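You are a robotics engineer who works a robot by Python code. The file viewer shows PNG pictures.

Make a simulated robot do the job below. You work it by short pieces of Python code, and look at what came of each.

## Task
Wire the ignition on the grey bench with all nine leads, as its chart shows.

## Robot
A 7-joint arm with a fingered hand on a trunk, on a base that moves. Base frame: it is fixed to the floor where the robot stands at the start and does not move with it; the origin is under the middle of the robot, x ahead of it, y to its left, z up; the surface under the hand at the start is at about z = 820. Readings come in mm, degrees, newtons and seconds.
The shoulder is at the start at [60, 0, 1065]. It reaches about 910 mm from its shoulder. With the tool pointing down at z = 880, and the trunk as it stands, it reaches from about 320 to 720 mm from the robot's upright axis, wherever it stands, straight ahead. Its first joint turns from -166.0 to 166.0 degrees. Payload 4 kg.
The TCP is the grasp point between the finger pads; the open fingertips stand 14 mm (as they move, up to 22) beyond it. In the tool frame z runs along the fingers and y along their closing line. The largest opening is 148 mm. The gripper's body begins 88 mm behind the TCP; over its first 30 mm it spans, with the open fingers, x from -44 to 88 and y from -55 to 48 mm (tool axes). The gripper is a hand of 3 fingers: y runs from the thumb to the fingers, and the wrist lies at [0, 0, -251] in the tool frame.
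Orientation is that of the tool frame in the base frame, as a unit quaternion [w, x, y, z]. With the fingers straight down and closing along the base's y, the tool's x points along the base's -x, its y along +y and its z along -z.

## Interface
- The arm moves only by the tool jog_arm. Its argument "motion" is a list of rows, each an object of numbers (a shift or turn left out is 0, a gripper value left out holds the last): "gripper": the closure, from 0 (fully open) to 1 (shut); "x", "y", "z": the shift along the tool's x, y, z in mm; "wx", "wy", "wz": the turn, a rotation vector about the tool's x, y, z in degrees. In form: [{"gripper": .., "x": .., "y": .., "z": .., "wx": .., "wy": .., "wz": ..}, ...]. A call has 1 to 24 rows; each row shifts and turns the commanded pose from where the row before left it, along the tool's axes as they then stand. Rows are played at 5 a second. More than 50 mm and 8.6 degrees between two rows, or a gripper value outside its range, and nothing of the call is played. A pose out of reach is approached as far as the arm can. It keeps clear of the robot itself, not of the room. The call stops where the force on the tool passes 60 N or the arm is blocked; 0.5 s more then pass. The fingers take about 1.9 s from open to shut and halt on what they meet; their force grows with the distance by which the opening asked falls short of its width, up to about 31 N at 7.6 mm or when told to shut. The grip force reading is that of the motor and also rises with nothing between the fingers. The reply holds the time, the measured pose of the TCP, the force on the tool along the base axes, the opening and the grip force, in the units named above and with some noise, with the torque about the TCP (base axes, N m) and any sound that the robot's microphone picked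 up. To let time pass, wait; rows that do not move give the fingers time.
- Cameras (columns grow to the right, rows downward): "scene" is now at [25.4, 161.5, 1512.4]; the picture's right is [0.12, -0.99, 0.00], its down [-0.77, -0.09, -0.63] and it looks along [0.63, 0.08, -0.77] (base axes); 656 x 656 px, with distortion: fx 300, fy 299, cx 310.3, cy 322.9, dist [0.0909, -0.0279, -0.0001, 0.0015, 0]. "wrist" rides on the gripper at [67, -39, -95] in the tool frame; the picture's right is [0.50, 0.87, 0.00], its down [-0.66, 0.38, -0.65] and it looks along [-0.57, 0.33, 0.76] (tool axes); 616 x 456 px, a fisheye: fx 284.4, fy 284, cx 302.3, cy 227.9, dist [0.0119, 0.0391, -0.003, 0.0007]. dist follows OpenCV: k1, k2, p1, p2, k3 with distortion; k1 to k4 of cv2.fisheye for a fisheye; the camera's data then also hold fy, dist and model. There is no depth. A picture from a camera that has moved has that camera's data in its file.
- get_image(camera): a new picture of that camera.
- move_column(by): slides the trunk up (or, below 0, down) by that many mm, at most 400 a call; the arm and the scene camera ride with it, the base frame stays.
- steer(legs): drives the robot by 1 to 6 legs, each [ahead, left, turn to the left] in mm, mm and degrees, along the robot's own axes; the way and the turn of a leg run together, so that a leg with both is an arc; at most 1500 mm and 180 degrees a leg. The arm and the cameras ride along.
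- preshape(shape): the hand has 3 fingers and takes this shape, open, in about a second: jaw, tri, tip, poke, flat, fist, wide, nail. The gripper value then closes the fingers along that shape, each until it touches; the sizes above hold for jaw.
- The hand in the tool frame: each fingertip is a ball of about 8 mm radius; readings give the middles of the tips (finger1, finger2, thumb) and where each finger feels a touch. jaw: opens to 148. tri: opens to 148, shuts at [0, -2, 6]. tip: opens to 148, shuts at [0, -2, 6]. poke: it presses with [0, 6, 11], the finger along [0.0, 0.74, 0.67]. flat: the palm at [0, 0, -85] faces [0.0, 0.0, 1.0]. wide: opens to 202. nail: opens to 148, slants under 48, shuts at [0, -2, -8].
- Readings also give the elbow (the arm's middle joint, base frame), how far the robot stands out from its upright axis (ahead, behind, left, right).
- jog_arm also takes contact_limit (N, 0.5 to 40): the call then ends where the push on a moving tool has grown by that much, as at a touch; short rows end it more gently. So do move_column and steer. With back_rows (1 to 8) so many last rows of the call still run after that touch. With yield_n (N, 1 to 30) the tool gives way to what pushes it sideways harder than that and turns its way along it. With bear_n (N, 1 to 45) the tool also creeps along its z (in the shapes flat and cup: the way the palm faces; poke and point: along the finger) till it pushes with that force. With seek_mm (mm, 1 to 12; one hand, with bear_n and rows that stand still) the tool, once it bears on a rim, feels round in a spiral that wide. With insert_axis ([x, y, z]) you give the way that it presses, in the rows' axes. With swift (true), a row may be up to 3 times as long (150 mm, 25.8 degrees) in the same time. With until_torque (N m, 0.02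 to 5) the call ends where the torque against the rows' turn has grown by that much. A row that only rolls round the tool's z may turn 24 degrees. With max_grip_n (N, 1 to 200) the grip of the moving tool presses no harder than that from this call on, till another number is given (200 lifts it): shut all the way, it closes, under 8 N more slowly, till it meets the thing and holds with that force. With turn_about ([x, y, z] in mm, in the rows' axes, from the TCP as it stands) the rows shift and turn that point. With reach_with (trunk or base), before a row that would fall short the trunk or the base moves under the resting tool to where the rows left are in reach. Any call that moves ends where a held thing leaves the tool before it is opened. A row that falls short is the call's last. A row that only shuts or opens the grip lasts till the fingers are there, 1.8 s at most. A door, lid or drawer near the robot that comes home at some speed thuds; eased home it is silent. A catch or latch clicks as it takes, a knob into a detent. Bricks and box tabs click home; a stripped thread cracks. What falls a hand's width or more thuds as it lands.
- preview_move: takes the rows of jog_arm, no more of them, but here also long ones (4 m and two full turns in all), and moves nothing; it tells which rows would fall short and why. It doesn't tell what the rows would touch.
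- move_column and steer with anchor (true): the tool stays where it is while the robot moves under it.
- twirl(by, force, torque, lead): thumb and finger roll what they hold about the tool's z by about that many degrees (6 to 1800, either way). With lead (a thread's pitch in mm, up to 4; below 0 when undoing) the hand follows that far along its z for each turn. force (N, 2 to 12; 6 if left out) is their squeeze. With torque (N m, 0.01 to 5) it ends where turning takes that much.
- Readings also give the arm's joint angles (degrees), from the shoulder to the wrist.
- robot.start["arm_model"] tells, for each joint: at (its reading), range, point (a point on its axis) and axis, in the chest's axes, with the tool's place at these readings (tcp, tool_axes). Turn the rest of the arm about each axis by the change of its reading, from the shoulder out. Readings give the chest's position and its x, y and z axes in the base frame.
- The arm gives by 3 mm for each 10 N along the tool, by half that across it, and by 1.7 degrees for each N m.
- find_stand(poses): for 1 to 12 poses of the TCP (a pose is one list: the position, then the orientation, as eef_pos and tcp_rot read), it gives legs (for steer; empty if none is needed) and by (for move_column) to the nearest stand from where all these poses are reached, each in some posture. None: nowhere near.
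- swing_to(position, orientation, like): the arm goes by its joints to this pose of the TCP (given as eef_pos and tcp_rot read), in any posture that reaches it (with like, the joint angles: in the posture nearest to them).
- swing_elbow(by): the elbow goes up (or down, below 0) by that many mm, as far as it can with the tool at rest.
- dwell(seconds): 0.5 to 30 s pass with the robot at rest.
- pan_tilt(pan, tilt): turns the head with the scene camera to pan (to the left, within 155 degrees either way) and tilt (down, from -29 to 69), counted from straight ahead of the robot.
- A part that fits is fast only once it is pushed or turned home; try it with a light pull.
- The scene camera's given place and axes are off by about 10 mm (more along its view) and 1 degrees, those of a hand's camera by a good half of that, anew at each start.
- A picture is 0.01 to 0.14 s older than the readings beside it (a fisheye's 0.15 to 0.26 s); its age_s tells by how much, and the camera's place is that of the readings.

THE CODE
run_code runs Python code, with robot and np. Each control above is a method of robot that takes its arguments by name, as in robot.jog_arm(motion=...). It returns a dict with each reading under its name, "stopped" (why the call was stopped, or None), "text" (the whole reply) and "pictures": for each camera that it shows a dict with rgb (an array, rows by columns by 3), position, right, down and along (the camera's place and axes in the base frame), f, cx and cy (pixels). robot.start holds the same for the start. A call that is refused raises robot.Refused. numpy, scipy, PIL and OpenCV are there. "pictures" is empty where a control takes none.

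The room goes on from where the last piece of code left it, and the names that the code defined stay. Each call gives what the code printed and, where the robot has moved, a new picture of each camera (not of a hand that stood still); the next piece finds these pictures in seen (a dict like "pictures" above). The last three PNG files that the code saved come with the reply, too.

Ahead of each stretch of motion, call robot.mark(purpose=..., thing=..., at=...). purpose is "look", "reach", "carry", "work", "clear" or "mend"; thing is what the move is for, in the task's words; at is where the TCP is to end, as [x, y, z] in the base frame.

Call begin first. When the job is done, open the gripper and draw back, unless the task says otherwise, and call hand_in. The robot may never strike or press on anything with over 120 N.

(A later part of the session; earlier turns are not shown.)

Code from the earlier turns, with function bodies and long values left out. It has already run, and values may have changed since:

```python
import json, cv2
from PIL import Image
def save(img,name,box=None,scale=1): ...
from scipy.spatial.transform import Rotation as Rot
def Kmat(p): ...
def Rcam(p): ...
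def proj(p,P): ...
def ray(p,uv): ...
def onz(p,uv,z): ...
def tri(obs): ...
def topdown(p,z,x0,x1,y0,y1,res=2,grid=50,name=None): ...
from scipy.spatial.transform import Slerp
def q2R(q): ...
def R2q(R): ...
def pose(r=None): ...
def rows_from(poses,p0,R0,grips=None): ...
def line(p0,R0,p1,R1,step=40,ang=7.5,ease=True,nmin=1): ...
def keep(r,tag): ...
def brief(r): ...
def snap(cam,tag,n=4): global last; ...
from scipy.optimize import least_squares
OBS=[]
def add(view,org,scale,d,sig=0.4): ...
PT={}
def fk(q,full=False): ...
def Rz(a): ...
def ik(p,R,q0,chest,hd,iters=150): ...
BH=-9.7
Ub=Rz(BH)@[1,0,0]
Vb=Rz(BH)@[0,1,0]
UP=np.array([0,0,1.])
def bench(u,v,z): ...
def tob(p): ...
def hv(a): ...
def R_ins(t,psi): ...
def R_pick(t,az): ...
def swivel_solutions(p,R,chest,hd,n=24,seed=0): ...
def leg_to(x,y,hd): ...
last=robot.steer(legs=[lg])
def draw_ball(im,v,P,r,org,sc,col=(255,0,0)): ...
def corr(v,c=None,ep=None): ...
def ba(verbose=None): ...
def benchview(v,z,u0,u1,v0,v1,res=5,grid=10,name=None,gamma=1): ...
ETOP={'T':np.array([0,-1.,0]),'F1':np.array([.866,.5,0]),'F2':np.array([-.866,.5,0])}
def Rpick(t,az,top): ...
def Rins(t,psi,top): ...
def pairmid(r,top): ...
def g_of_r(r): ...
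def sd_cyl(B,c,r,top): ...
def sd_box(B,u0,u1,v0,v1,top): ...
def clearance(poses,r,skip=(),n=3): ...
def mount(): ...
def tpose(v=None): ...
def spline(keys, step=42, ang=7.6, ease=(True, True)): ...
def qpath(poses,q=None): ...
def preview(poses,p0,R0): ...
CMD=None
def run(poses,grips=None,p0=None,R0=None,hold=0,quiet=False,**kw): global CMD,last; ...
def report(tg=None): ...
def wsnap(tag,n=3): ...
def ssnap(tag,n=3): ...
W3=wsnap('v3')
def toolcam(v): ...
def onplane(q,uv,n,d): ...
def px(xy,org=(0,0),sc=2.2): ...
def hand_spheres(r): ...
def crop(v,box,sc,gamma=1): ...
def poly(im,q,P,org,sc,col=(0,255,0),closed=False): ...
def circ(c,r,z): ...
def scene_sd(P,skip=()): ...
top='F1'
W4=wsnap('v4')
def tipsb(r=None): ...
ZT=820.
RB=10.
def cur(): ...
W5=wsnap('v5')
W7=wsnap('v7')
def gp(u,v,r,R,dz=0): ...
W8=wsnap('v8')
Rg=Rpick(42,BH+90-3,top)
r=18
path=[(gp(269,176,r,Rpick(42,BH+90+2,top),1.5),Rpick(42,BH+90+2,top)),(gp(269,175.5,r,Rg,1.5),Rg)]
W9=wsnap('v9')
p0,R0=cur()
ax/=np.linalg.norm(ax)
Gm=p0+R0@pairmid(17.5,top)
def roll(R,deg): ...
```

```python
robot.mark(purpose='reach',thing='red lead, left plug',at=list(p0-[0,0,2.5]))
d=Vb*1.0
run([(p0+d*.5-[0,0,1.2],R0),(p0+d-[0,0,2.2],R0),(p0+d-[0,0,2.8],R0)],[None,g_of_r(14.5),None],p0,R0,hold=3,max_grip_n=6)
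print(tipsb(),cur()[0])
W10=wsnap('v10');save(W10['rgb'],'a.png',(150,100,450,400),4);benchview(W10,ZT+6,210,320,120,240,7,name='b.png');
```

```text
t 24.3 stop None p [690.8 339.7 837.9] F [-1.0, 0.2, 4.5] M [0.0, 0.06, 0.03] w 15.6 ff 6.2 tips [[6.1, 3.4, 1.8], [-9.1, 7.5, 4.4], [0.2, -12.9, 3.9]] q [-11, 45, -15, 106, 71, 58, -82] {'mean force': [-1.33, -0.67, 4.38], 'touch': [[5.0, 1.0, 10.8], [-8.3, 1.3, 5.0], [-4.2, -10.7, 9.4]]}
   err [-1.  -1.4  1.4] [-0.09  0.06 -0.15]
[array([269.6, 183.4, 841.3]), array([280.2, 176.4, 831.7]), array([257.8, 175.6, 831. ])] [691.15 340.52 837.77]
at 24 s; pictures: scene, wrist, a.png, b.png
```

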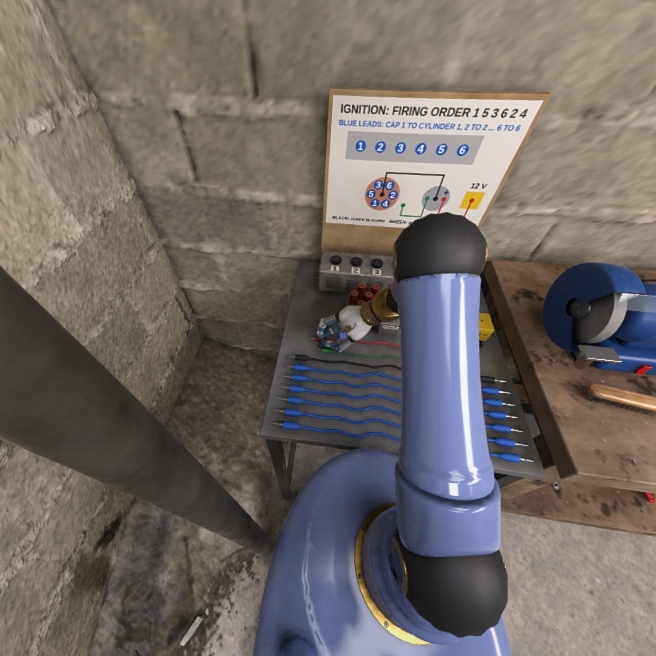

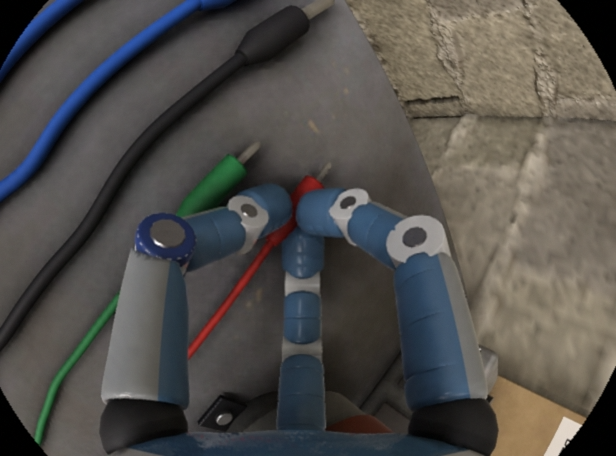

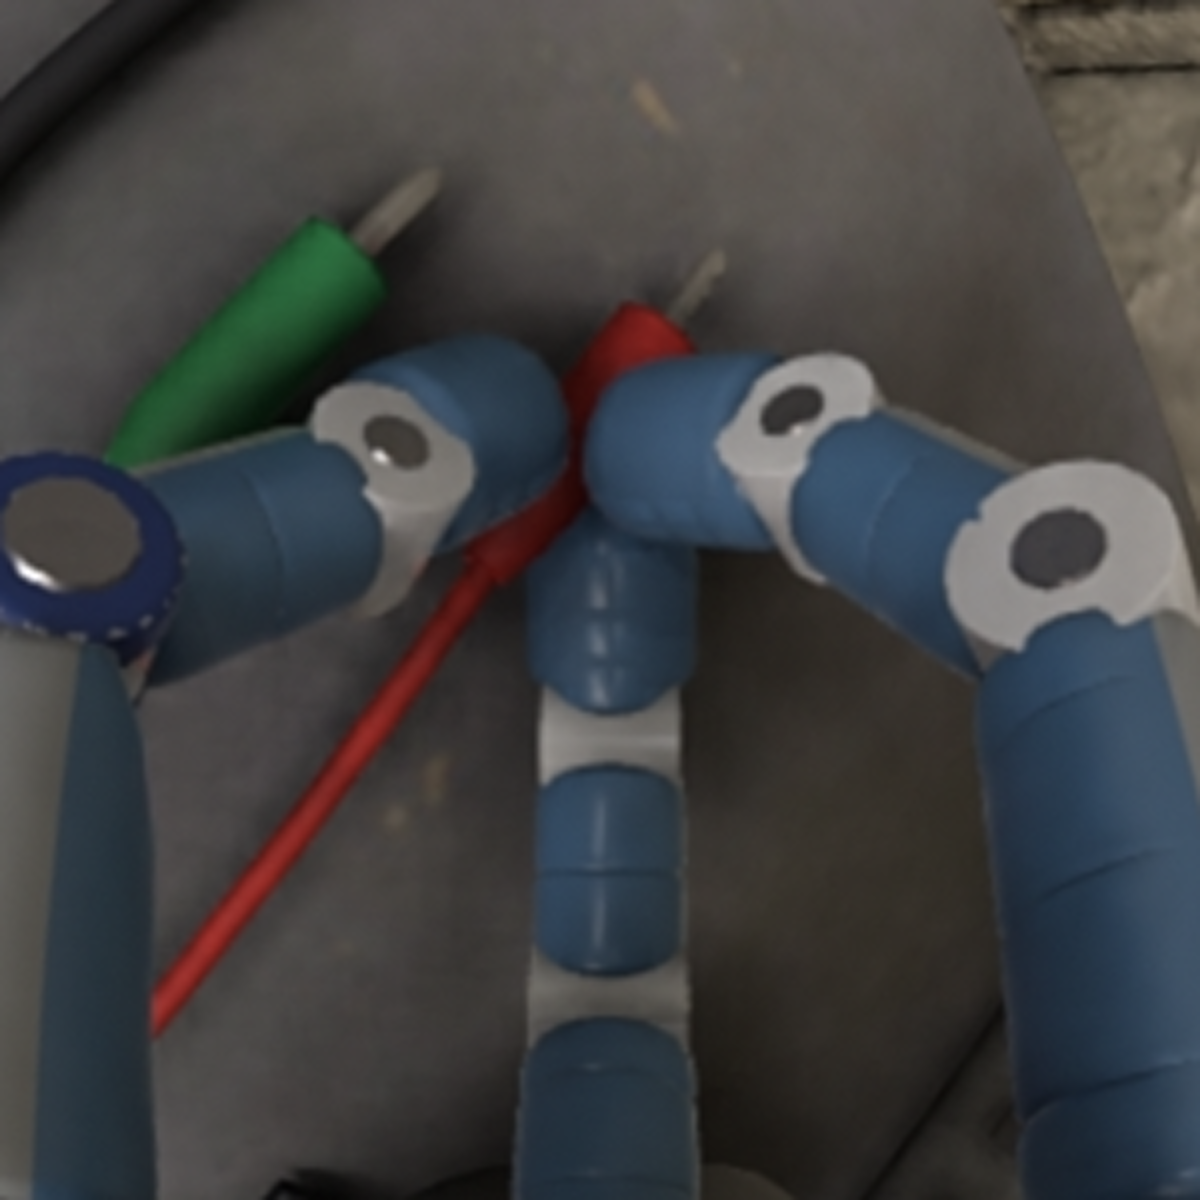

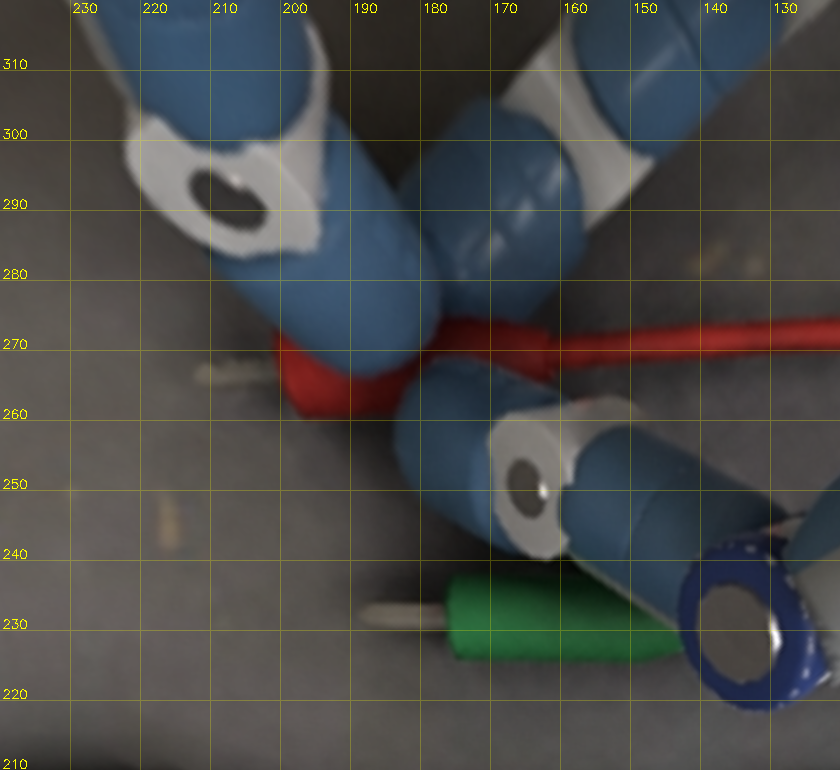

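```python
robot.mark(purpose='carry',thing='red lead, left plug',at=list(PT['plus']+[0,0,22]))
p0,R0=CMD
run([(p0+[0,0,z],R0) for z in (3,7,12)])
print(tipsb(),cur()[0])
W11=wsnap('v11');save(W11['rgb'],'a.png',(150,100,450,400),4)
```

```text
t 25.4 stop None p [690.9 341.5 847.7] F [-0.6, 0.1, -0.3] M [0.0, 0.01, -0.03] w 14.0 ff 3.1 tips [[7.9, 5.4, 3.4], [-10.7, 5.2, 5.2], [0.8, -14.3, 5.0]] q [-12, 43, -15, 106, 70, 58, -80] {'touch': [None, [-8.5, -0.9, 5.7], [-5.6, -9.4, 7.4]]}
   err [-0.8  0.3 -0.9] [-0.07  0.01 -0.07]
[array([270.4, 188.1, 851.6]), array([278.8, 176.9, 839.2]), array([256.2, 178.1, 839.8])] [690.76 340.85 847.49]
at 26 s; pictures: scene, wrist, a.png
```

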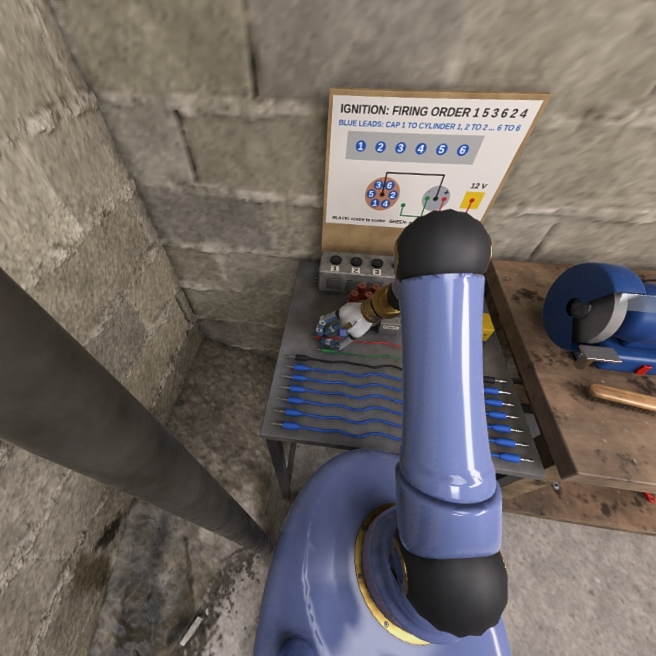

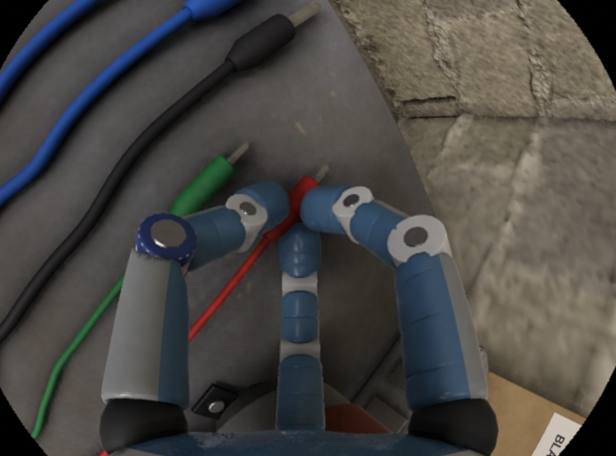

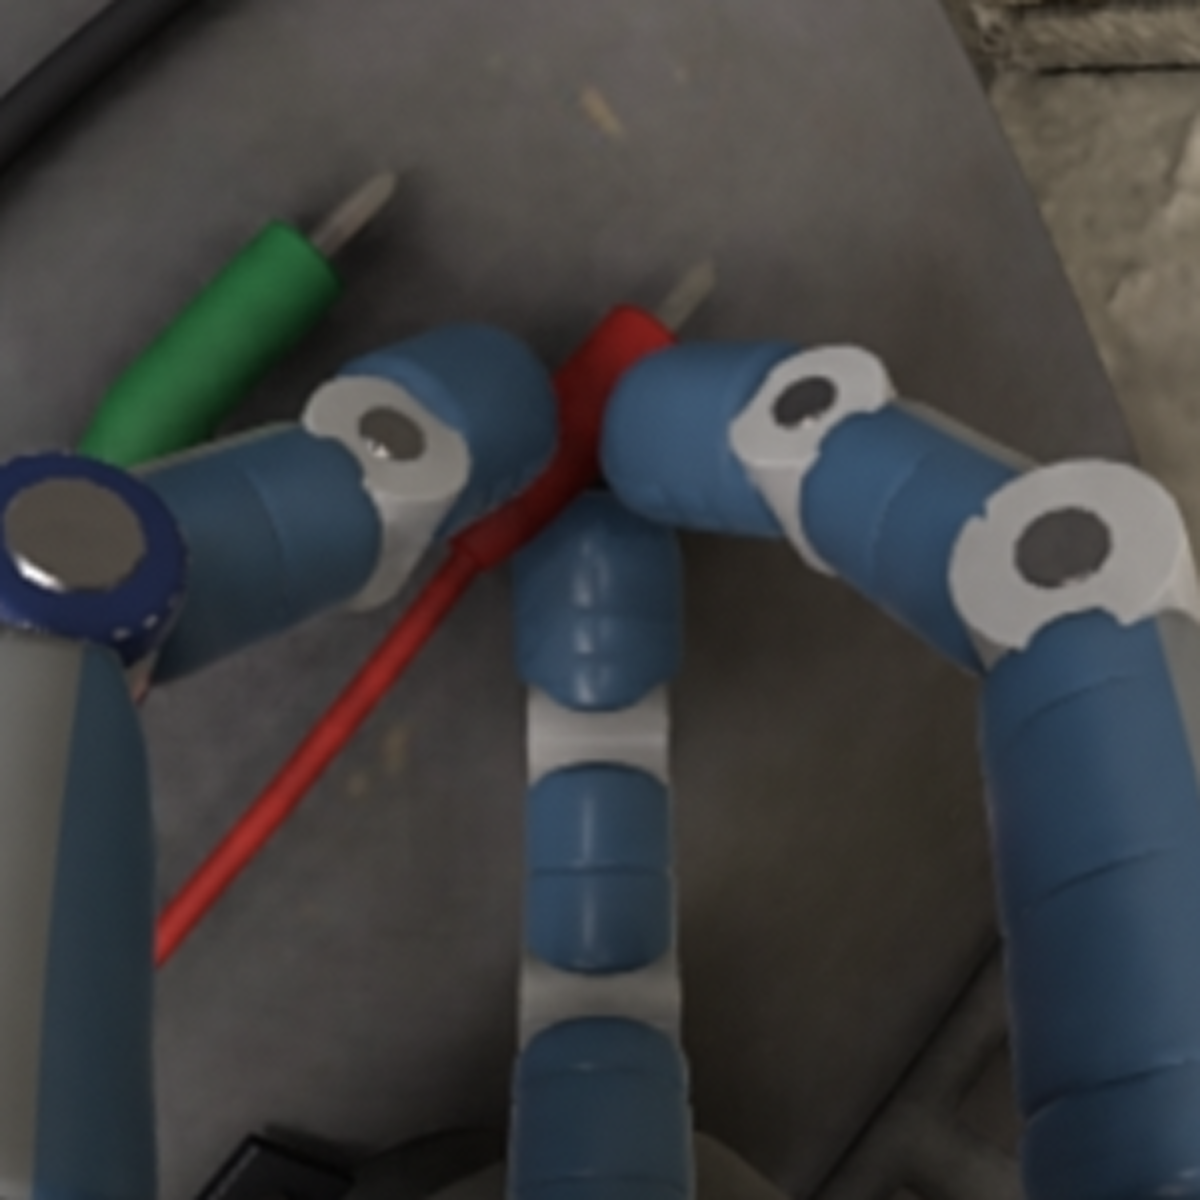

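```python
p0,R0=CMD
run([(p0,R0)],[1.0],hold=2,max_grip_n=10)
print(tipsb(),cur()[0])
W12=wsnap('v12');save(W12['rgb'],'a.png',(150,100,450,400),4)
```

```text
t 26.6 stop None p [690.9 341.3 847.6] F [0.3, 0.1, -0.5] M [-0.02, -0.03, -0.02] w 12.7 ff 4.9 tips [[6.1, 3.3, 2.5], [-10.2, 6.2, 4.3], [-0.1, -13.2, 5.3]] q [-11, 43, -15, 106, 70, 58, -80] {'mean force': [-0.39, -0.04, -0.35], 'touch': [None, [-7.5, -0.8, 6.0], [-4.3, -8.2, 7.2]]}
   err [-0.9  0.1 -1. ] [-0.06 -0.   -0.06]
[array([269.3, 185.4, 850.4]), array([279.4, 176.8, 840.3]), array([257.6, 177.8, 839.3])] [690.75 340.76 847.43]
at 27 s; pictures: scene, wrist, a.png
```

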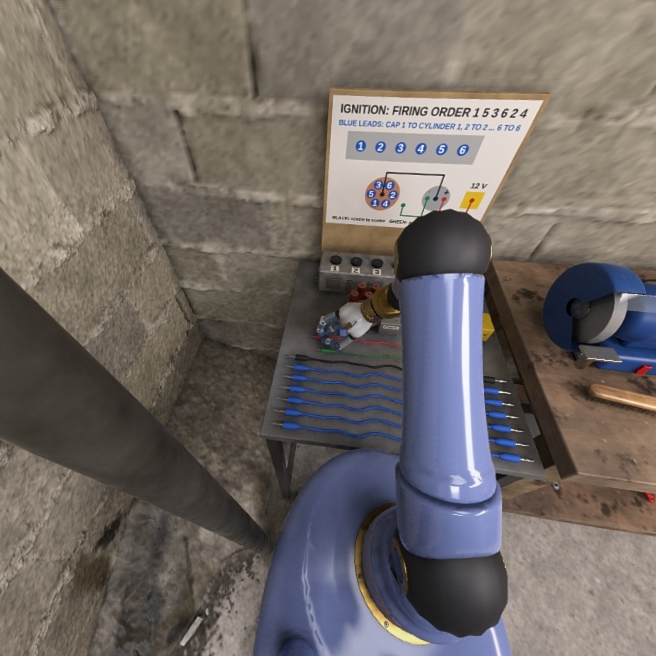

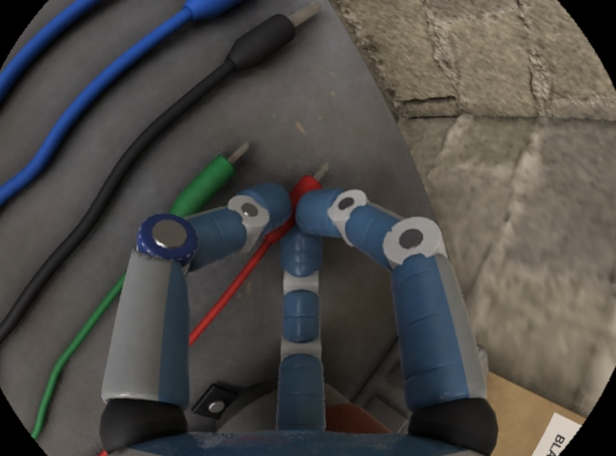

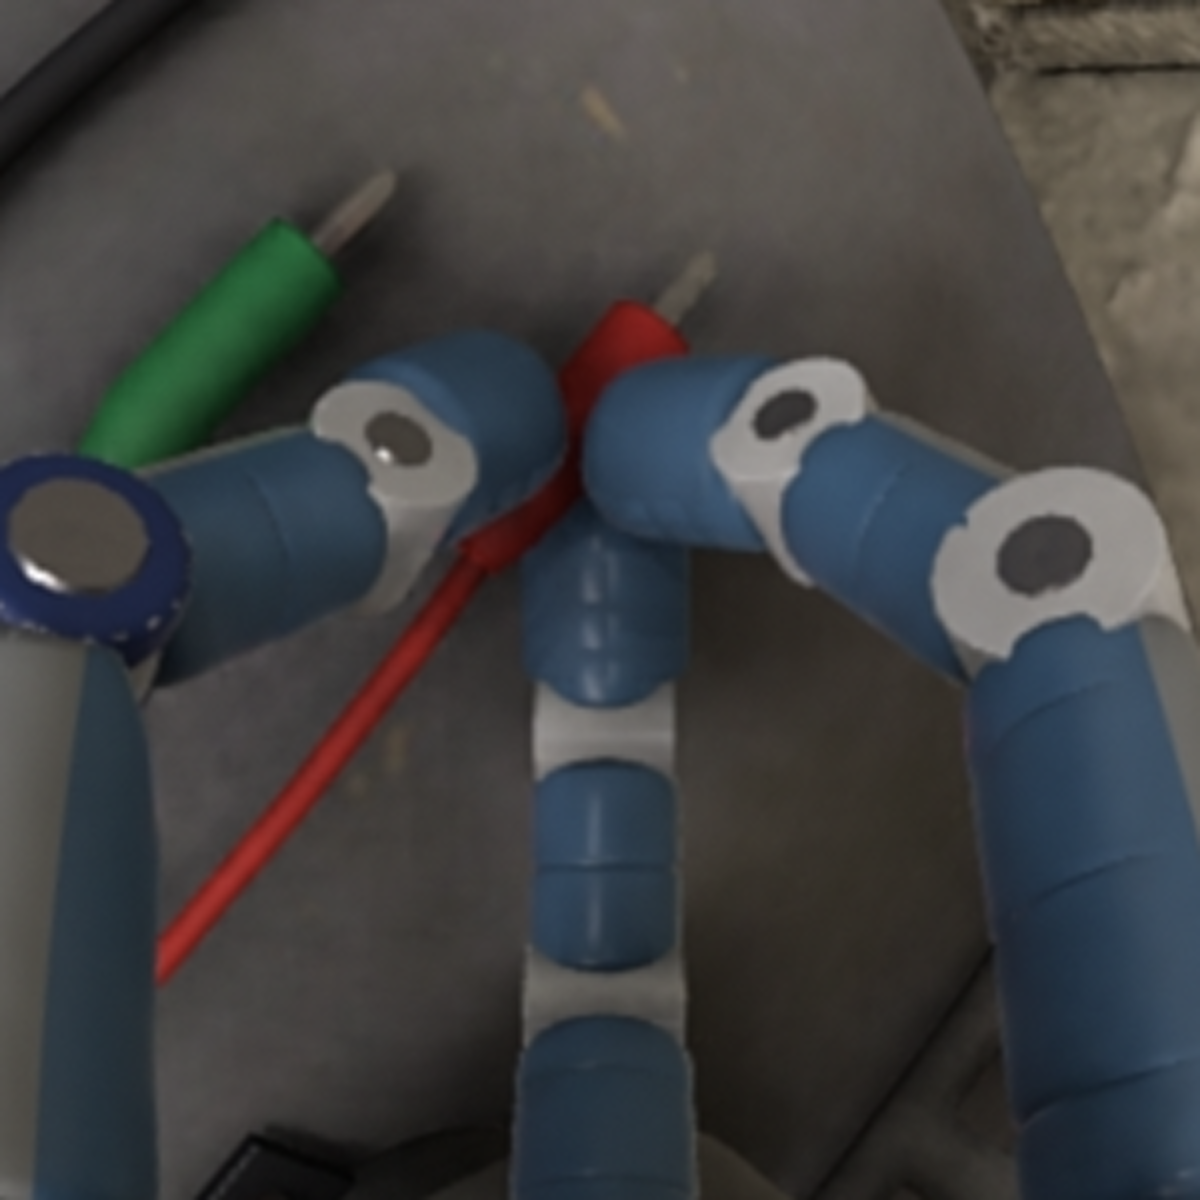

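```python
from scipy.ndimage import map_coordinates,gaussian_filter
DIM={'small':dict(rb=6.,rp=2.,Lp=13.,Lc=27.5,Lb=37.5,rr=3.2),'big':dict(rb=8.,rp=3.,Lp=30.,Lc=27.5,Lb=37.5,rr=4.2)}
def kind(col): return 'small' if col in('red','green') else 'big'
def basis(a):
    e1=np.cross(a,[0.31,0.52,0.8] if abs(a@[0.31,0.52,0.8])<.9 else [1,0,0]);e1/=np.linalg.norm(e1);return e1,np.cross(a,e1)
def profile(D,pin=True):
    boot=[(s_,D['rb']) for s_ in np.linspace(0,-D['Lc'],12)]+[(-D['Lc']-k*(D['Lb']-D['Lc']),D['rb']+k*(D['rr']-D['rb'])) for k in (.25,.5,.75,1)]
    pn=[(s_,D['rp']) for s_ in np.linspace(0,D['Lp']-D['rp'],int(D['Lp']/2.2))]+[(D['Lp']-D['rp']+D['rp']*np.sin(b),D['rp']*np.cos(b)) for b in (.4,.8,1.2,1.5)]
    return boot,(pn if pin else [])
NA=40;ANG=np.linspace(0,2*np.pi,NA,endpoint=False)
def plug_pts(F,a,prof,e=None):
    e1,e2=basis(a) if e is None else e
    S=np.array(prof);return F+S[:,0,None,None]*a+S[:,1,None,None]*(np.cos(ANG)[None,:,None]*e1+np.sin(ANG)[None,:,None]*e2)
def finger_balls(v):
    out=[]
    for tp in v['tips']:
        r=np.hypot(tp[0],tp[1]);e=np.array([tp[0],tp[1],0])/max(r,1e-6)
        e=max(ETOP.values(),key=lambda x:x@e)
        dk=e*(r+10+(23-r)*0.3)+[0,0,-19];mk=e*(51-(23-r)*0.25)+[0,0,-45];b=e*38+[0,0,-89]
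        for k in np.linspace(0,1,6): out.append(np.r_[tp*(1-k)+dk*k,8.8+min(1,2*k)*2.7])
        for k in np.linspace(.2,1,5): out.append(np.r_[dk*(1-k)+mk*k,12+2*k])
        for k in np.linspace(.15,1,7): out.append(np.r_[mk*(1-k)+b*k,14])
    out=np.array(out);out[:,:3]=out[:,:3]@v['R'].T+v['tcp'];return out
def occluded(v,P,q):
    B=finger_balls(v);d=P-q['position'];L=np.linalg.norm(d,axis=1);d=d/L[:,None]
    c=B[:,:3]-q['position'];t=d@c.T;perp=np.sqrt(np.maximum((c**2).sum(1)[None]-t**2,0))
    return ((perp<B[None,:,3])&(t<L[:,None]+4)).any(1)
def colorscore(img,col):
    f=img.astype(np.float32);R,G,B=f[...,0],f[...,1],f[...,2]
    if col=='red': return R-G
    if col=='green': return 1.5*(G-R)
    if col=='blue': return B-0.35*R-0.75*G
    return -(0.3*R+0.3*G+0.4*B)*1.5
def fit_plug(v,col,F,a,prior=None,pin=True,search=(5,3,2,1.5),extra_uv=None,boot_s=(-99,1)):
    q=corr(v);D=DIM[kind(col)];F=np.array(F,float);a=np.array(a,float)/np.linalg.norm(a)
    cs=gaussian_filter(colorscore(v['rgb'],col),0.6);lum=gaussian_filter(v['rgb'].astype(np.float32),(0.6,0.6,0))
    for sr in search:
        e=basis(a);boot,pn=profile(D,pin);PB=plug_pts(F,a,boot,e);PP=plug_pts(F,a,pn,e) if pn else np.zeros((0,NA,3))
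        uvb=proj(q,PB);uvp=proj(q,PP) if pn else np.zeros((0,NA,2));allv=np.r_[uvb.reshape(-1,2),uvp.reshape(-1,2)]
        o=allv.min(0)-4;sc=8;sz=((allv.max(0)+4-o)*sc).astype(int);m=np.zeros((sz[1],sz[0]),np.uint8)
        for U in (uvb,uvp):
            for i in range(len(U)-1): cv2.fillConvexPoly(m,cv2.convexHull(np.round((U[i:i+2].reshape(-1,2)-o)*sc).astype(np.int32)),1)
        sdm=gaussian_filter(cv2.distanceTransform(m,cv2.DIST_L2,5)-cv2.distanceTransform(1-m,cv2.DIST_L2,5),2)
        xy=((allv-o)*sc)[:,::-1].T;dd=map_coordinates(sdm,xy,order=1);gy,gx=np.gradient(sdm)
        N=-np.stack([map_coordinates(gx,xy,order=1),map_coordinates(gy,xy,order=1)],1);nn=np.linalg.norm(N,axis=1);N/=nn[:,None]+1e-9
        P=np.r_[PB.reshape(-1,3),PP.reshape(-1,3)];isb=np.arange(len(P))<PB.size//3;sP=(P-F)@a
        ok=(dd<1.6)&(nn>.85)&(sP>-D['Lb']+.5)&(~isb|((sP>=boot_s[0])&(sP<=boot_s[1])))&(allv[:,0]>3)&(allv[:,1]>3)&(allv[:,0]<v['rgb'].shape[1]-4)&(allv[:,1]<v['rgb'].shape[0]-4)
        if v['cam']=='wrist': ok&=~occluded(v,P,q)
        idx=np.nonzero(ok)[0];_,ui=np.unique(np.round(allv[idx]/1.3),axis=0,return_index=True);idx=idx[ui]
        ts=np.arange(-sr-.5,sr+.51,.25);M=[]
        for i in idx:
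            pts=(allv[i]+ts[:,None]*N[i])[:,::-1].T
            if isb[i]: g=-np.gradient(map_coordinates(cs,pts,order=1),.25)
            else: g=np.linalg.norm([np.gradient(map_coordinates(lum[...,c],pts,order=1),.25) for c in range(3)],axis=0)/1.7
            g=g*np.exp(-(ts/(1.5*sr))**2);j=g.argmax()
            if 0<j<len(ts)-1 and g[j]>(4 if isb[i] else 2.5): M.append((i,allv[i]+ts[j]*N[i],min(1,g[j]/10)*(1 if isb[i] else .6)))
        if len(M)<6: break
        I=[x[0] for x in M];T=np.array([x[1] for x in M]);Wt=np.array([x[2] for x in M]);loc=P[I]-F
        def pr(x):
            Rr=Rot.from_rotvec((x[3]*e[0]+x[4]*e[1])/30).as_matrix();return F+x[:3],Rr
        def f(x):
            F2,Rr=pr(x);r=[((proj(q,F2+loc@Rr.T)-T)*N[I]).sum(1)*Wt/0.7,x/30]
            if prior: r.append(prior(F2,Rr@a))
            if extra_uv:
                for s_,uv in extra_uv: r.append((proj(q,F2+s_*(Rr@a))-uv)/0.5)
            return np.concatenate(r)
        so=least_squares(f,np.zeros(5),loss='soft_l1');F,Rr=pr(so.x);a=Rr@a
    v['edges']=(T,Wt) if len(M)>=6 else None
    return F,a,(len(M),round(float(np.sqrt(np.mean(so.fun[:len(M)]**2))),2) if len(M)>=6 else None)
def draw_plug(im,v,col,F,a,box,sc,c=(255,255,0)):
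    q=corr(v);boot,pn=profile(DIM[kind(col)]);m=np.zeros(im.shape[:2],np.uint8)
    for pf in (boot,pn):
        U=(proj(q,plug_pts(F,a,pf))-np.array(box[:2])+.5)*sc-.5
        for i in range(len(U)-1): cv2.fillConvexPoly(m,cv2.convexHull(np.round(U[i:i+2].reshape(-1,2)).astype(np.int32)),1)
    cn,_=cv2.findContours(m,cv2.RETR_EXTERNAL,cv2.CHAIN_APPROX_NONE);cv2.drawContours(im,cn,-1,c,1)
def touch_prior(v,col,top,sig=0.8,rtip=6.5):
    rb=DIM[kind(col)]['rb'];ii=[i for i,k in enumerate(('F1','F2','T')) if k!=top]
    tips=[v['tcp']+v['R']@v['tips'][i] for i in ii]
    def f(F,a):
        d=lambda P:np.linalg.norm(np.cross(P-F,a))
        return np.array([(d(t)-rb-rtip)/sig for t in tips]+[(d(tips[0])-d(tips[1]))/0.5])
    return f
def intool(v,F,a): return v['R'].T@(F-v['tcp']),v['R'].T@a
def describe(v,col,F,a,top):
    Ft,at=intool(v,F,a);e=ETOP[top];lat=np.cross(e,[0,0,1])
    print('F_tool',Ft.round(1),'t',np.degrees(np.arctan2(at[2],at@e)).round(1),'skew',np.degrees(np.arcsin(at@lat)).round(1),'marks',[round(float((Ft-t)@at),1) for t in v['tips']],'dist',[round(float(np.linalg.norm(np.cross(t-Ft,at))),1) for t in v['tips']])
add(W9,(150,100),4,{'tLg':(434,161),'rust1':(643,103)},0.6)
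add(W5,(150,100),4,{'tLg':(508,39)},0.6);OBS[:]=[o for o in OBS if not(o[1]=='tLg' and (o[0] is W9 or o[0] is W5))]
v=W12;F,a=bench(268,200,835),hv(BH+92)
F,a,info=fit_plug(v,'red',F,a,touch_prior(v,'red','F1'));print(info,tob(F),a);describe(v,'red',F,a,'F1')
box=(240,140,360,260);im=crop(v,box,8,.75);draw_plug(im,v,'red',F,a,box,8)
for t in v['edges'][0]: cv2.circle(im,tuple(np.round((t-box[:2]+.5)*8-.5).astype(int)),2,(0,255,255),-1)
Image.fromarray(im).save('a.png')
# the green plug on the bench as a check of height
for vv in (W3,W4,W9):
    Fg,ag,info=fit_plug(vv,'green',bench(232,177,825.5),hv(BH+88),lambda F,a:np.array([a[2]/0.01]));print(info,tob(Fg),np.degrees(np.arctan2(ag[1],ag[0]))-BH)
```

```text
(42, 0.33) [270.83 201.81 827.16] [ 0.24  0.94 -0.22]
F_tool [ 2.5  2.5 30.8] t 55.3 skew -2.1 marks [21.3, 26.6, 27.1] dist [19.0, 13.0, 12.9]
(51, 0.28) [233.62 177.23 813.97] 89.27741958554023
(56, 0.28) [231.97 175.66 820.56] 89.58323757907236
(57, 0.26) [234.05 176.69 819.91] 88.92039615227515
at 27 s; pictures: a.png
```

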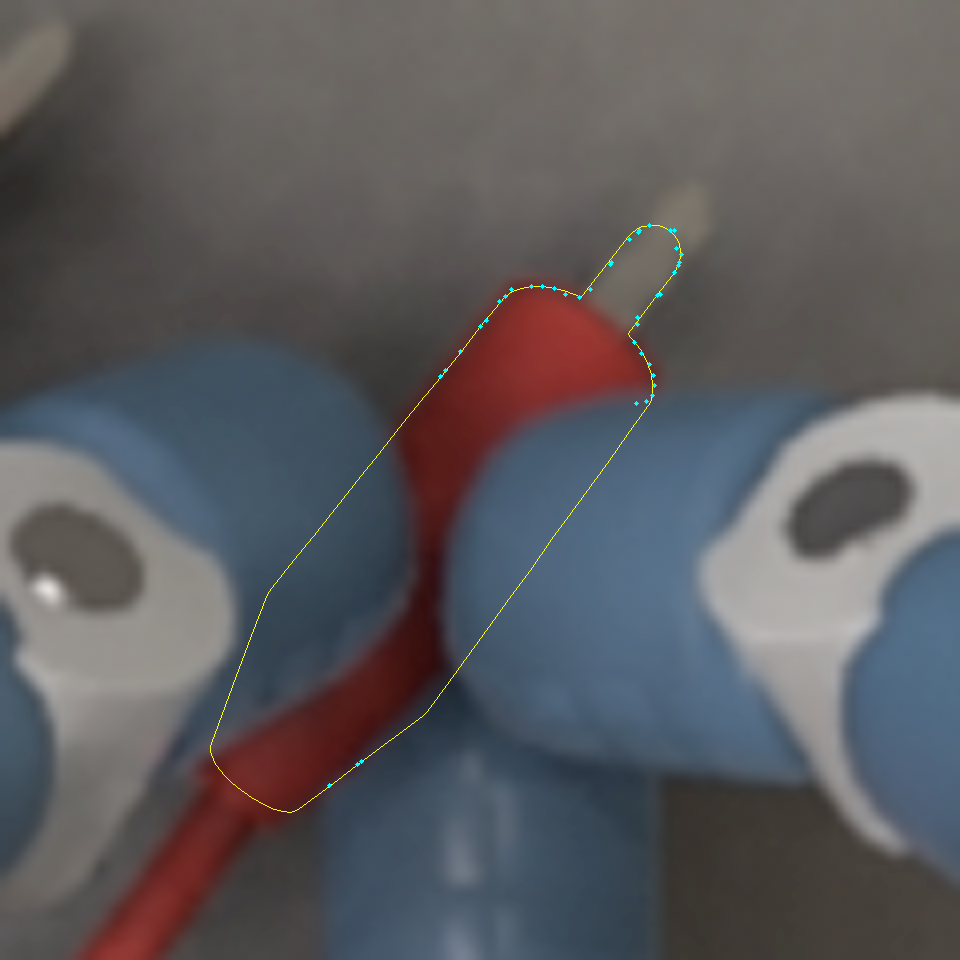

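```python
def blob(v,uv,rad=5,mode='rust'):
    f=gaussian_filter(v['rgb'].astype(np.float32),(.7,.7,0));sc=f[...,0]-f[...,2];uv=np.array(uv,float)
    for it in range(3):
        x0,y0=np.round(uv).astype(int);w=sc[y0-rad:y0+rad+1,x0-rad:x0+rad+1];w=np.maximum(w-np.median(w)-0.3*(w.max()-np.median(w)),0)
        yy,xx=np.mgrid[y0-rad:y0+rad+1,x0-rad:x0+rad+1];uv=np.array([(w*xx).sum(),(w*yy).sum()])/w.sum()
    return uv
for v,d in ((W5,{'rust1':(320,86)}),(W7,{'rust1':(311,131),'rust2':(244.5,294),'rust3':(234,304),'rust4':(332,123)}),(W8,{'rust1':(319,136),'rust2':(241,288),'rust3':(229.5,296),'rust4':(339,131),'rust5':(355,109)}),(W9,{'rust1':(310.5,126),'rust2':(257,291),'rust3':(247,301),'rust4':(331,116)}),(W11,{'rust1':(300,127.5),'rust2':(249,287),'rust3':(238.5,296),'rust4':(320,118),'rust5':(331,92)}),(W3,{'rust1':(247.5,98.5),'rust5':(270.6,56)}),(W4,{'rust1':(237,59)})):
    for k,uv in d.items():
        b=blob(v,uv,8 if k in('rust1','rust2') else 4)
        if np.linalg.norm(b-uv)<3: add(v,(0,0),1,{k:b},0.6)
        else: print('skip',v['tag'],k,b,uv)
ba(['sdist','c0','tLg','rust1','rust2','rust3','rust4','rust5','plus','v12','tRr','coil'])
ims=[]
for vv in (W3,W4,W9,W11):
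    Fg,ag,info=fit_plug(vv,'green',bench(232,177,825.5),hv(BH+88),lambda F,a:np.array([a[2]/0.01,(F[2]-825)/.3]));print(info,tob(Fg),np.degrees(np.arctan2(ag[1],ag[0]))-BH)
    c=proj(corr(vv),Fg-12*ag).astype(int);box=(c[0]-55,c[1]-55,c[0]+55,c[1]+55);im=crop(vv,box,6,.75);draw_plug(im,vv,'green',Fg,ag,box,6);ims.append(im)
Image.fromarray(np.vstack([np.hstack(ims[:2]),np.hstack(ims[2:])])).save('a.png')
```

```text
skip v7 rust2 [235.35 284.46] (244.5, 294)
skip v11 rust2 [237.05 277.34] (249, 287)
cal {'wrist': array([-0.33, -1.15, -2.35,  0.16, -0.25,  0.31]), 'scene': array([11.57,  6.6 ,  8.61, -0.43,  0.47, -0.58])} sd [0.91 0.8  1.78 0.17 0.12 0.13] rms 0.56 EP {0: array([-2.83,  1.84,  1.48,  0.03, -0.09,  0.02])}
dv [('v8', [0.31, -0.48, -0.19, 0.03, 0.02, -0.01]), ('v9', [-0.21, -0.96, 0.02, 0.04, -0.01, 0.0]), ('v11', [0.29, 0.03, 0.21, -0.0, 0.02, -0.0])]
c0 [763.6 218.3 922.5] b [361.6  69.6] sd [1.3 0.8 2.1] [0.8, 0.7, 0.4, 0.4, 0.5]
coil [728.1  36.2 927.8] b [ 357.3 -115.9] sd [1.4 0.8 2.1] [0.8, 1.1, 0.3]
plus [723.4   8.2 902.5] b [ 357.3 -144.3] sd [1.4 0.8 2.2] [1.0, 1.2, 0.4]
rust1 [676.8 387.4 818.3] b [247.5 221.7] sd [0.9 1.  2. ] [0.8, 0.4, 1.0, 2.6, 1.8, 2.1, 0.6, 1.0, 1.5]
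rust2 [697.7 302.3 824.6] b [282.5 141.3] sd [5.9 1.2 8.5] [1.2, 2.3]
rust3 [703.7 293.8 813.4] b [289.7 133.9] sd [5.1 1.6 7.6] [3.6, 1.2, 2.6, 1.2]
rust4 [685.  403.5 816.7] b [252.9 238.9] sd [3.5 4.4 6.5] [2.0, 1.2, 2.1, 0.7]
rust5 [681.3 419.1 818.1] b [246.6 253.7] sd [1.2 1.8 2.6] [1.5, 0.5, 1.1]
sdist [722.8 224.2 822.1] b [320.3  68.5] sd [1.1 0.8 2.2] [0.8, 0.6, 1.1, 0.4, 0.7]
tLg [656.7 358.7 824.3] b [232.5 190. ] sd [1.  0.8 2.7] [0.7, 0.6, 1.0, 1.2]
tRr [628.3 -59.1 824.4] b [ 274.9 -226.6] sd [1.3 1.1 2.3] [0.1, 1.0, 0.6, 0.4]
v12 [707.2 -83.1 868.1] b [ 356.7 -237. ] sd [1.4 1.  2.2] [1.1, 0.5, 0.3, 0.7]
(55, 0.41) [232.02 176.84 824.88] 90.455377335479
(56, 0.41) [232.26 175.71 824.92] 89.81100345540109
(57, 0.37) [232.79 175.95 824.92] 89.86950092000274
(59, 0.44) [231.46 176.39 824.87] 89.84785657890873
at 27 s; pictures: a.png
```

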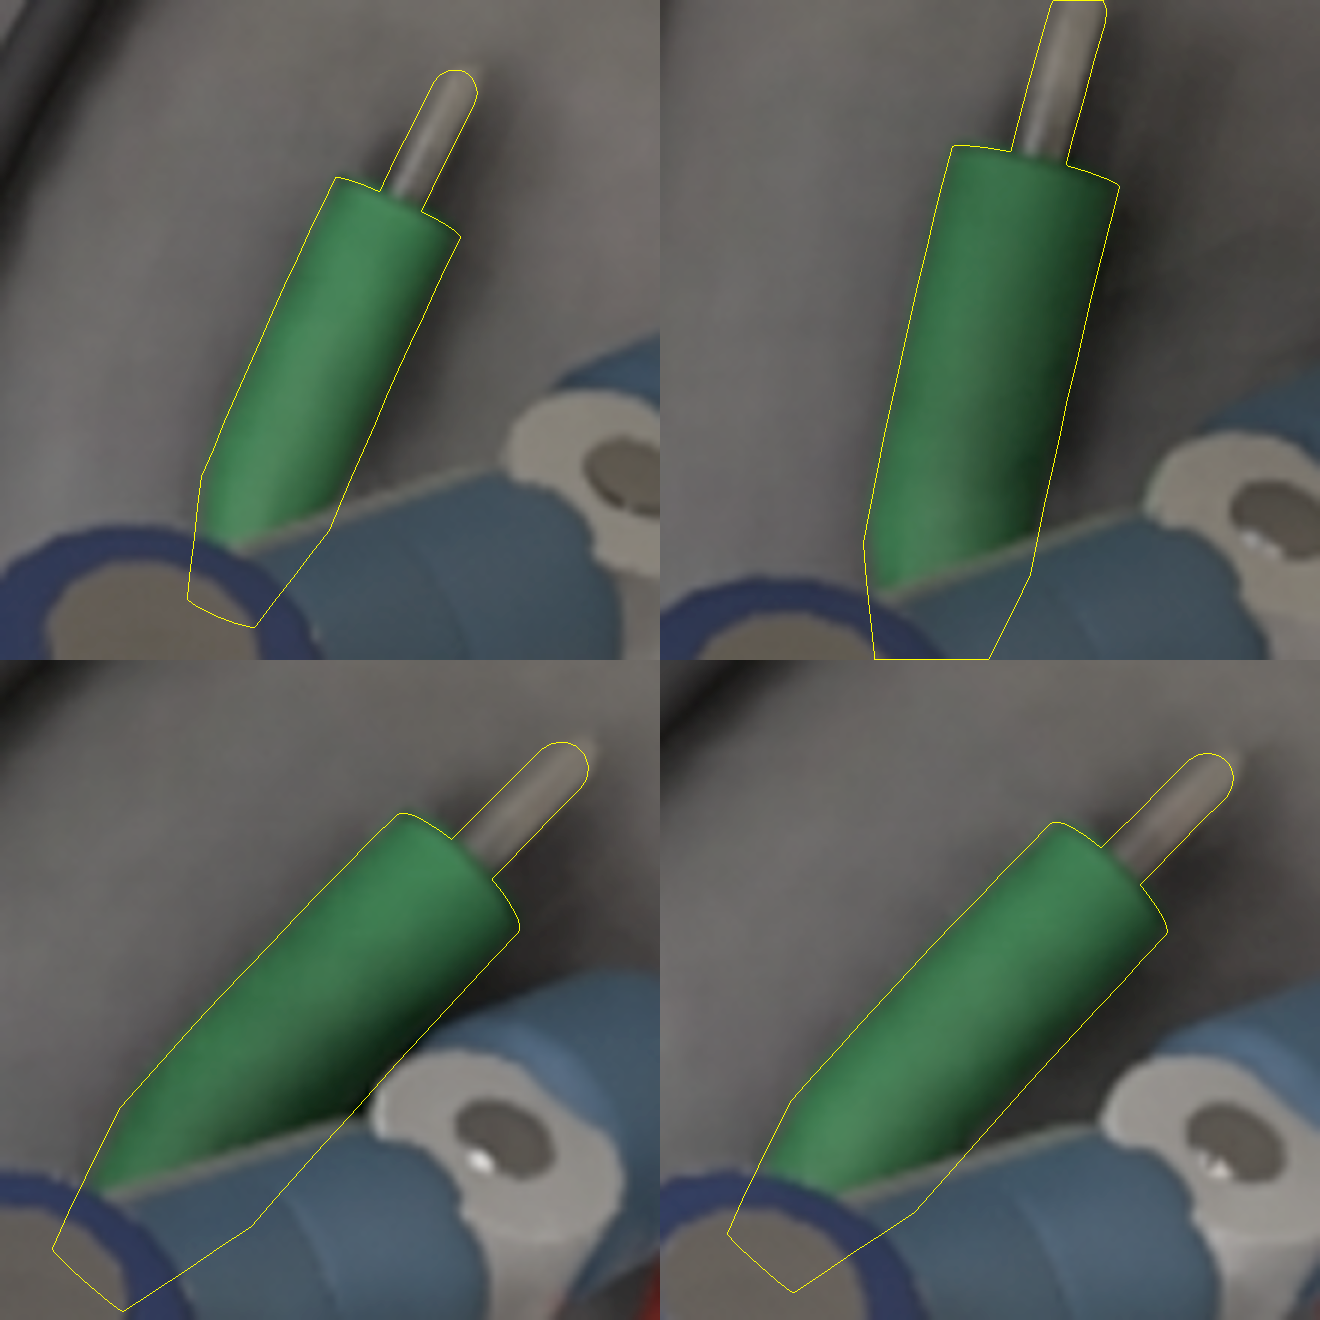

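```python
ZT=818.5
DIM['small'].update(Lp=14.,Lc=26.,Lb=36.3,rr=3.0);DIM['big'].update(Lp=30.,Lc=26.,Lb=36.3,rr=4.0)
def colorscore(img,col):
    f=gaussian_filter(img.astype(np.float32),(.4,.4,0));R,G,B=f[...,0],f[...,1],f[...,2];s_=(R+G+B+60)/260
    if col=='red': return (R-G)/s_
    if col=='green': return 1.5*(G-R)/s_
    if col=='blue': return (B-0.25*R-0.9*G)/s_*1.3
    return -(0.3*R+0.3*G+0.4*B)*1.5
def profile(D,pin=True):
    boot=[(s_,D['rb']) for s_ in np.linspace(0,-D['Lc'],12)]+[(-D['Lc']-k*(D['Lb']-D['Lc']),D['rb']+k*(D['rr']-D['rb'])) for k in (.25,.5,.75,1)]
    pn=[(s_,D['rp']) for s_ in np.linspace(0,D['Lp']-2,int(D['Lp']/2.2))]+[(D['Lp']-1,D['rp']*.75),(D['Lp'],D['rp']*.5)]
    return boot,(pn if pin else [])
def show_fit(v,col,F,a,name='a.png',half=60,sc=6,extra=None,gamma=.75,c=None):
    c=proj(corr(v),F-(4 if kind(col)=='big' else 10)*a).astype(int) if c is None else c;H,W=v['rgb'].shape[:2];c=np.clip(c,half,[W-half,H-half]);box=(c[0]-half,c[1]-half,c[0]+half,c[1]+half)
    im=crop(v,box,sc,gamma);draw_plug(im,v,col,F,a,box,sc)
    if v.get('edges') is not None:
        for t in v['edges'][0]: cv2.circle(im,tuple(np.round((t-box[:2]+.5)*sc-.5).astype(int)),1,(0,255,255),-1)
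    if extra: extra(im,np.array(box),sc)
    if name: Image.fromarray(im).save(name)
    print('box',box,'sc',sc);return im
v=W12
F,a,info=fit_plug(v,'red',bench(268,200,835),hv(BH+92),touch_prior(v,'red','F1'),extra_uv=[(14,px((703,186),(240,140),8)),(-36.3,px((238,797),(240,140),8))]);print(info,tob(F),a);describe(v,'red',F,a,'F1')
show_fit(v,'red',F,a);HELD=intool(v,F,a)
```

```text
(47, 0.39) [268.22 201.37 830.83] [ 0.14  0.99 -0.04]
F_tool [ 5.6  1.2 27.7] t 44.7 skew 4.3 marks [16.8, 25.3, 23.6] dist [19.0, 13.6, 13.6]
box (np.int64(240), np.int64(137), np.int64(360), np.int64(257)) sc 6
at 27 s; pictures: a.png
```

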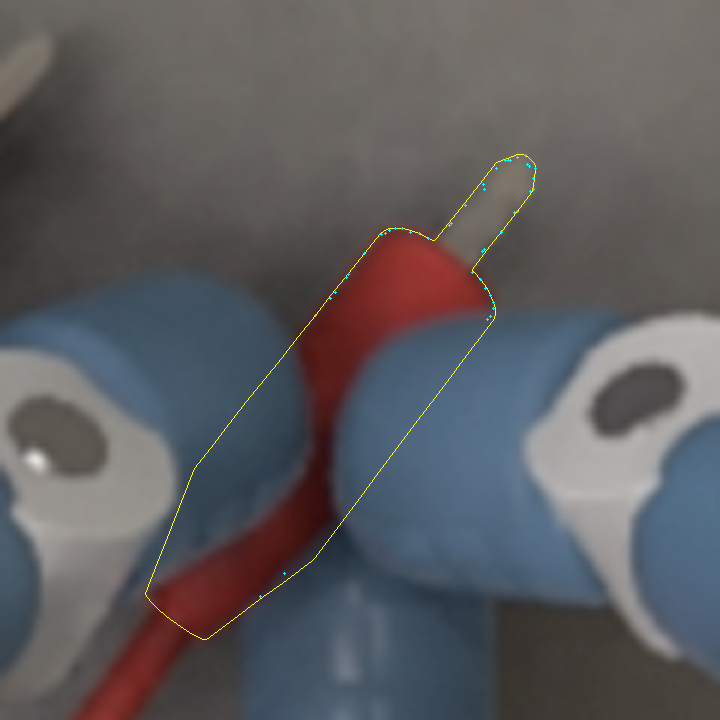

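```python
def align(a,b):
    c=np.cross(a,b);s_=np.linalg.norm(c);return np.eye(3) if s_<1e-9 else Rot.from_rotvec(c/s_*np.arctan2(s_,a@b)).as_matrix()
def ins_pose(sock,h,psi,top,held,col):
    # pose with the pin's tip h above the socket, plug upright
    Ft,at=held;t=np.degrees(np.arctan2(at[2],at@ETOP[top]));R=Rins(t,BH+psi,top);R=align(R@at,-UP)@R
    return sock+UP*(h+DIM[kind(col)]['Lp'])-R@Ft,R
sock=PT['plus'];PSI=200
p0,R0=CMD;ph,Rh=ins_pose(sock,14,PSI,top,HELD,'red')
print(np.degrees(Rot.from_matrix(R0.T@Rh).magnitude()),clearance([ins_pose(sock,-14,PSI,top,HELD,'red')],12))
sl=Slerp([0,1],Rot.from_matrix([R0,Rh]));RR=lambda k:sl(k).as_matrix()
path=spline([(p0,R0),(bench(255,178,885),R0),(bench(205,165,950),RR(.2)),(bench(240,20,1000),RR(.6)),(ph+[0,0,30]-20*Ub,RR(.97)),(ph,Rh)],step=34,ang=7.5)
print(len(path),clearance(path,12));print(qpath(path)[::3].round());preview(path,p0,R0)
```

```text
130.92709585069167 [('coilb', (2.7, 0, 8)), ('twcoil', (5.6, 0, 16)), ('grinder', (62.1, 0, 30))]
21 [('twc1', (12.3, 0, 23)), ('dist', (13.9, 0, 22)), ('twcoil', (22.1, 20, 16))]
[[ -12.   41.  -15.  108.   69.   58.  -79.    0.]
 [ -18.   23.  -19.  119.   58.   54.  -83.    0.]
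 [ -21.   14.  -20.  121.   47.   48.  -91.    0.]
 [ -18.    8.  -23.  121.   38.   45. -108.    0.]
 [ -11.    7.  -25.  122.   40.   41. -138.    0.]
 [  37.   12.   13.  119.   44.   36. -171.    0.]
 [  81.   36.   62.  111.    7.   23. -170.    0.]]
every row is in reach
fingertips at the last pose, as now bent (base frame): [[704.0, 5.0, 947.0], [712.0, 16.0, 956.0], [717.0, -5.0, 955.0]]
at 27 s; pictures: scene, wrist
```

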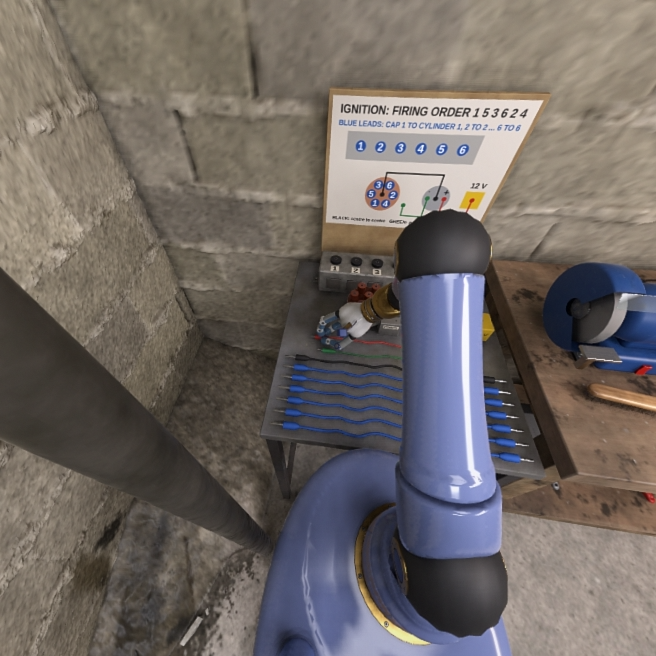

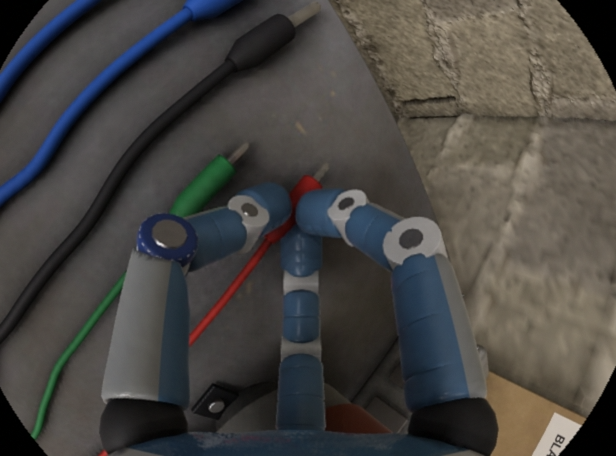

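```python
PSI=182
ph,Rh=ins_pose(sock,14,PSI,top,HELD,'red');print(clearance([ins_pose(sock,-14,PSI,top,HELD,'red')],12))
sl=Slerp([0,1],Rot.from_matrix([R0,Rh]))
path=spline([(p0,R0),(bench(255,178,885),R0),(bench(205,165,950),RR(.2)),(bench(240,20,1000),RR(.6)),(ph+[0,0,30]-20*Ub,RR(.97)),(ph,Rh)],step=34,ang=7.5)
Q=qpath(path);print(Q[-3:].round(),clearance(path,12))
run(path)
W13=wsnap('v13');save(W13['rgb'],'a.png',(150,60,450,360),4)
```

```text
[('twcoil', (1.8, 0, 16)), ('coilb', (2.7, 0, 8)), ('v12b', (73.5, 0, 0))]
[[  69.   23.   50.  120.   30.   10. -171.    0.]
 [  70.   30.   53.  119.   22.    3. -171.    0.]
 [  69.   33.   52.  119.   21.    1. -172.    0.]] [('twc1', (12.2, 0, 23)), ('dist', (13.7, 0, 22)), ('twcoil', (19.9, 19, 8))]
t 31.5 stop None p [705.5   9.4 954.1] F [-0.1, 0.4, -0.3] M [-0.03, 0.01, -0.01] w 8.5 ff 7.4 tips [[2.0, 1.0, 2.0], [-7.6, 5.8, 5.9], [-0.3, -12.4, 5.2]] q [70, 33, 53, 119, 22, 0, -174] {'touch': [None, [-5.8, 1.1, 6.1], [-2.2, -7.2, 5.6]]}
   err [-2.2 -1.   0.2] [-0.19 -0.47  0.02]
at 32 s; pictures: scene, wrist, a.png
```

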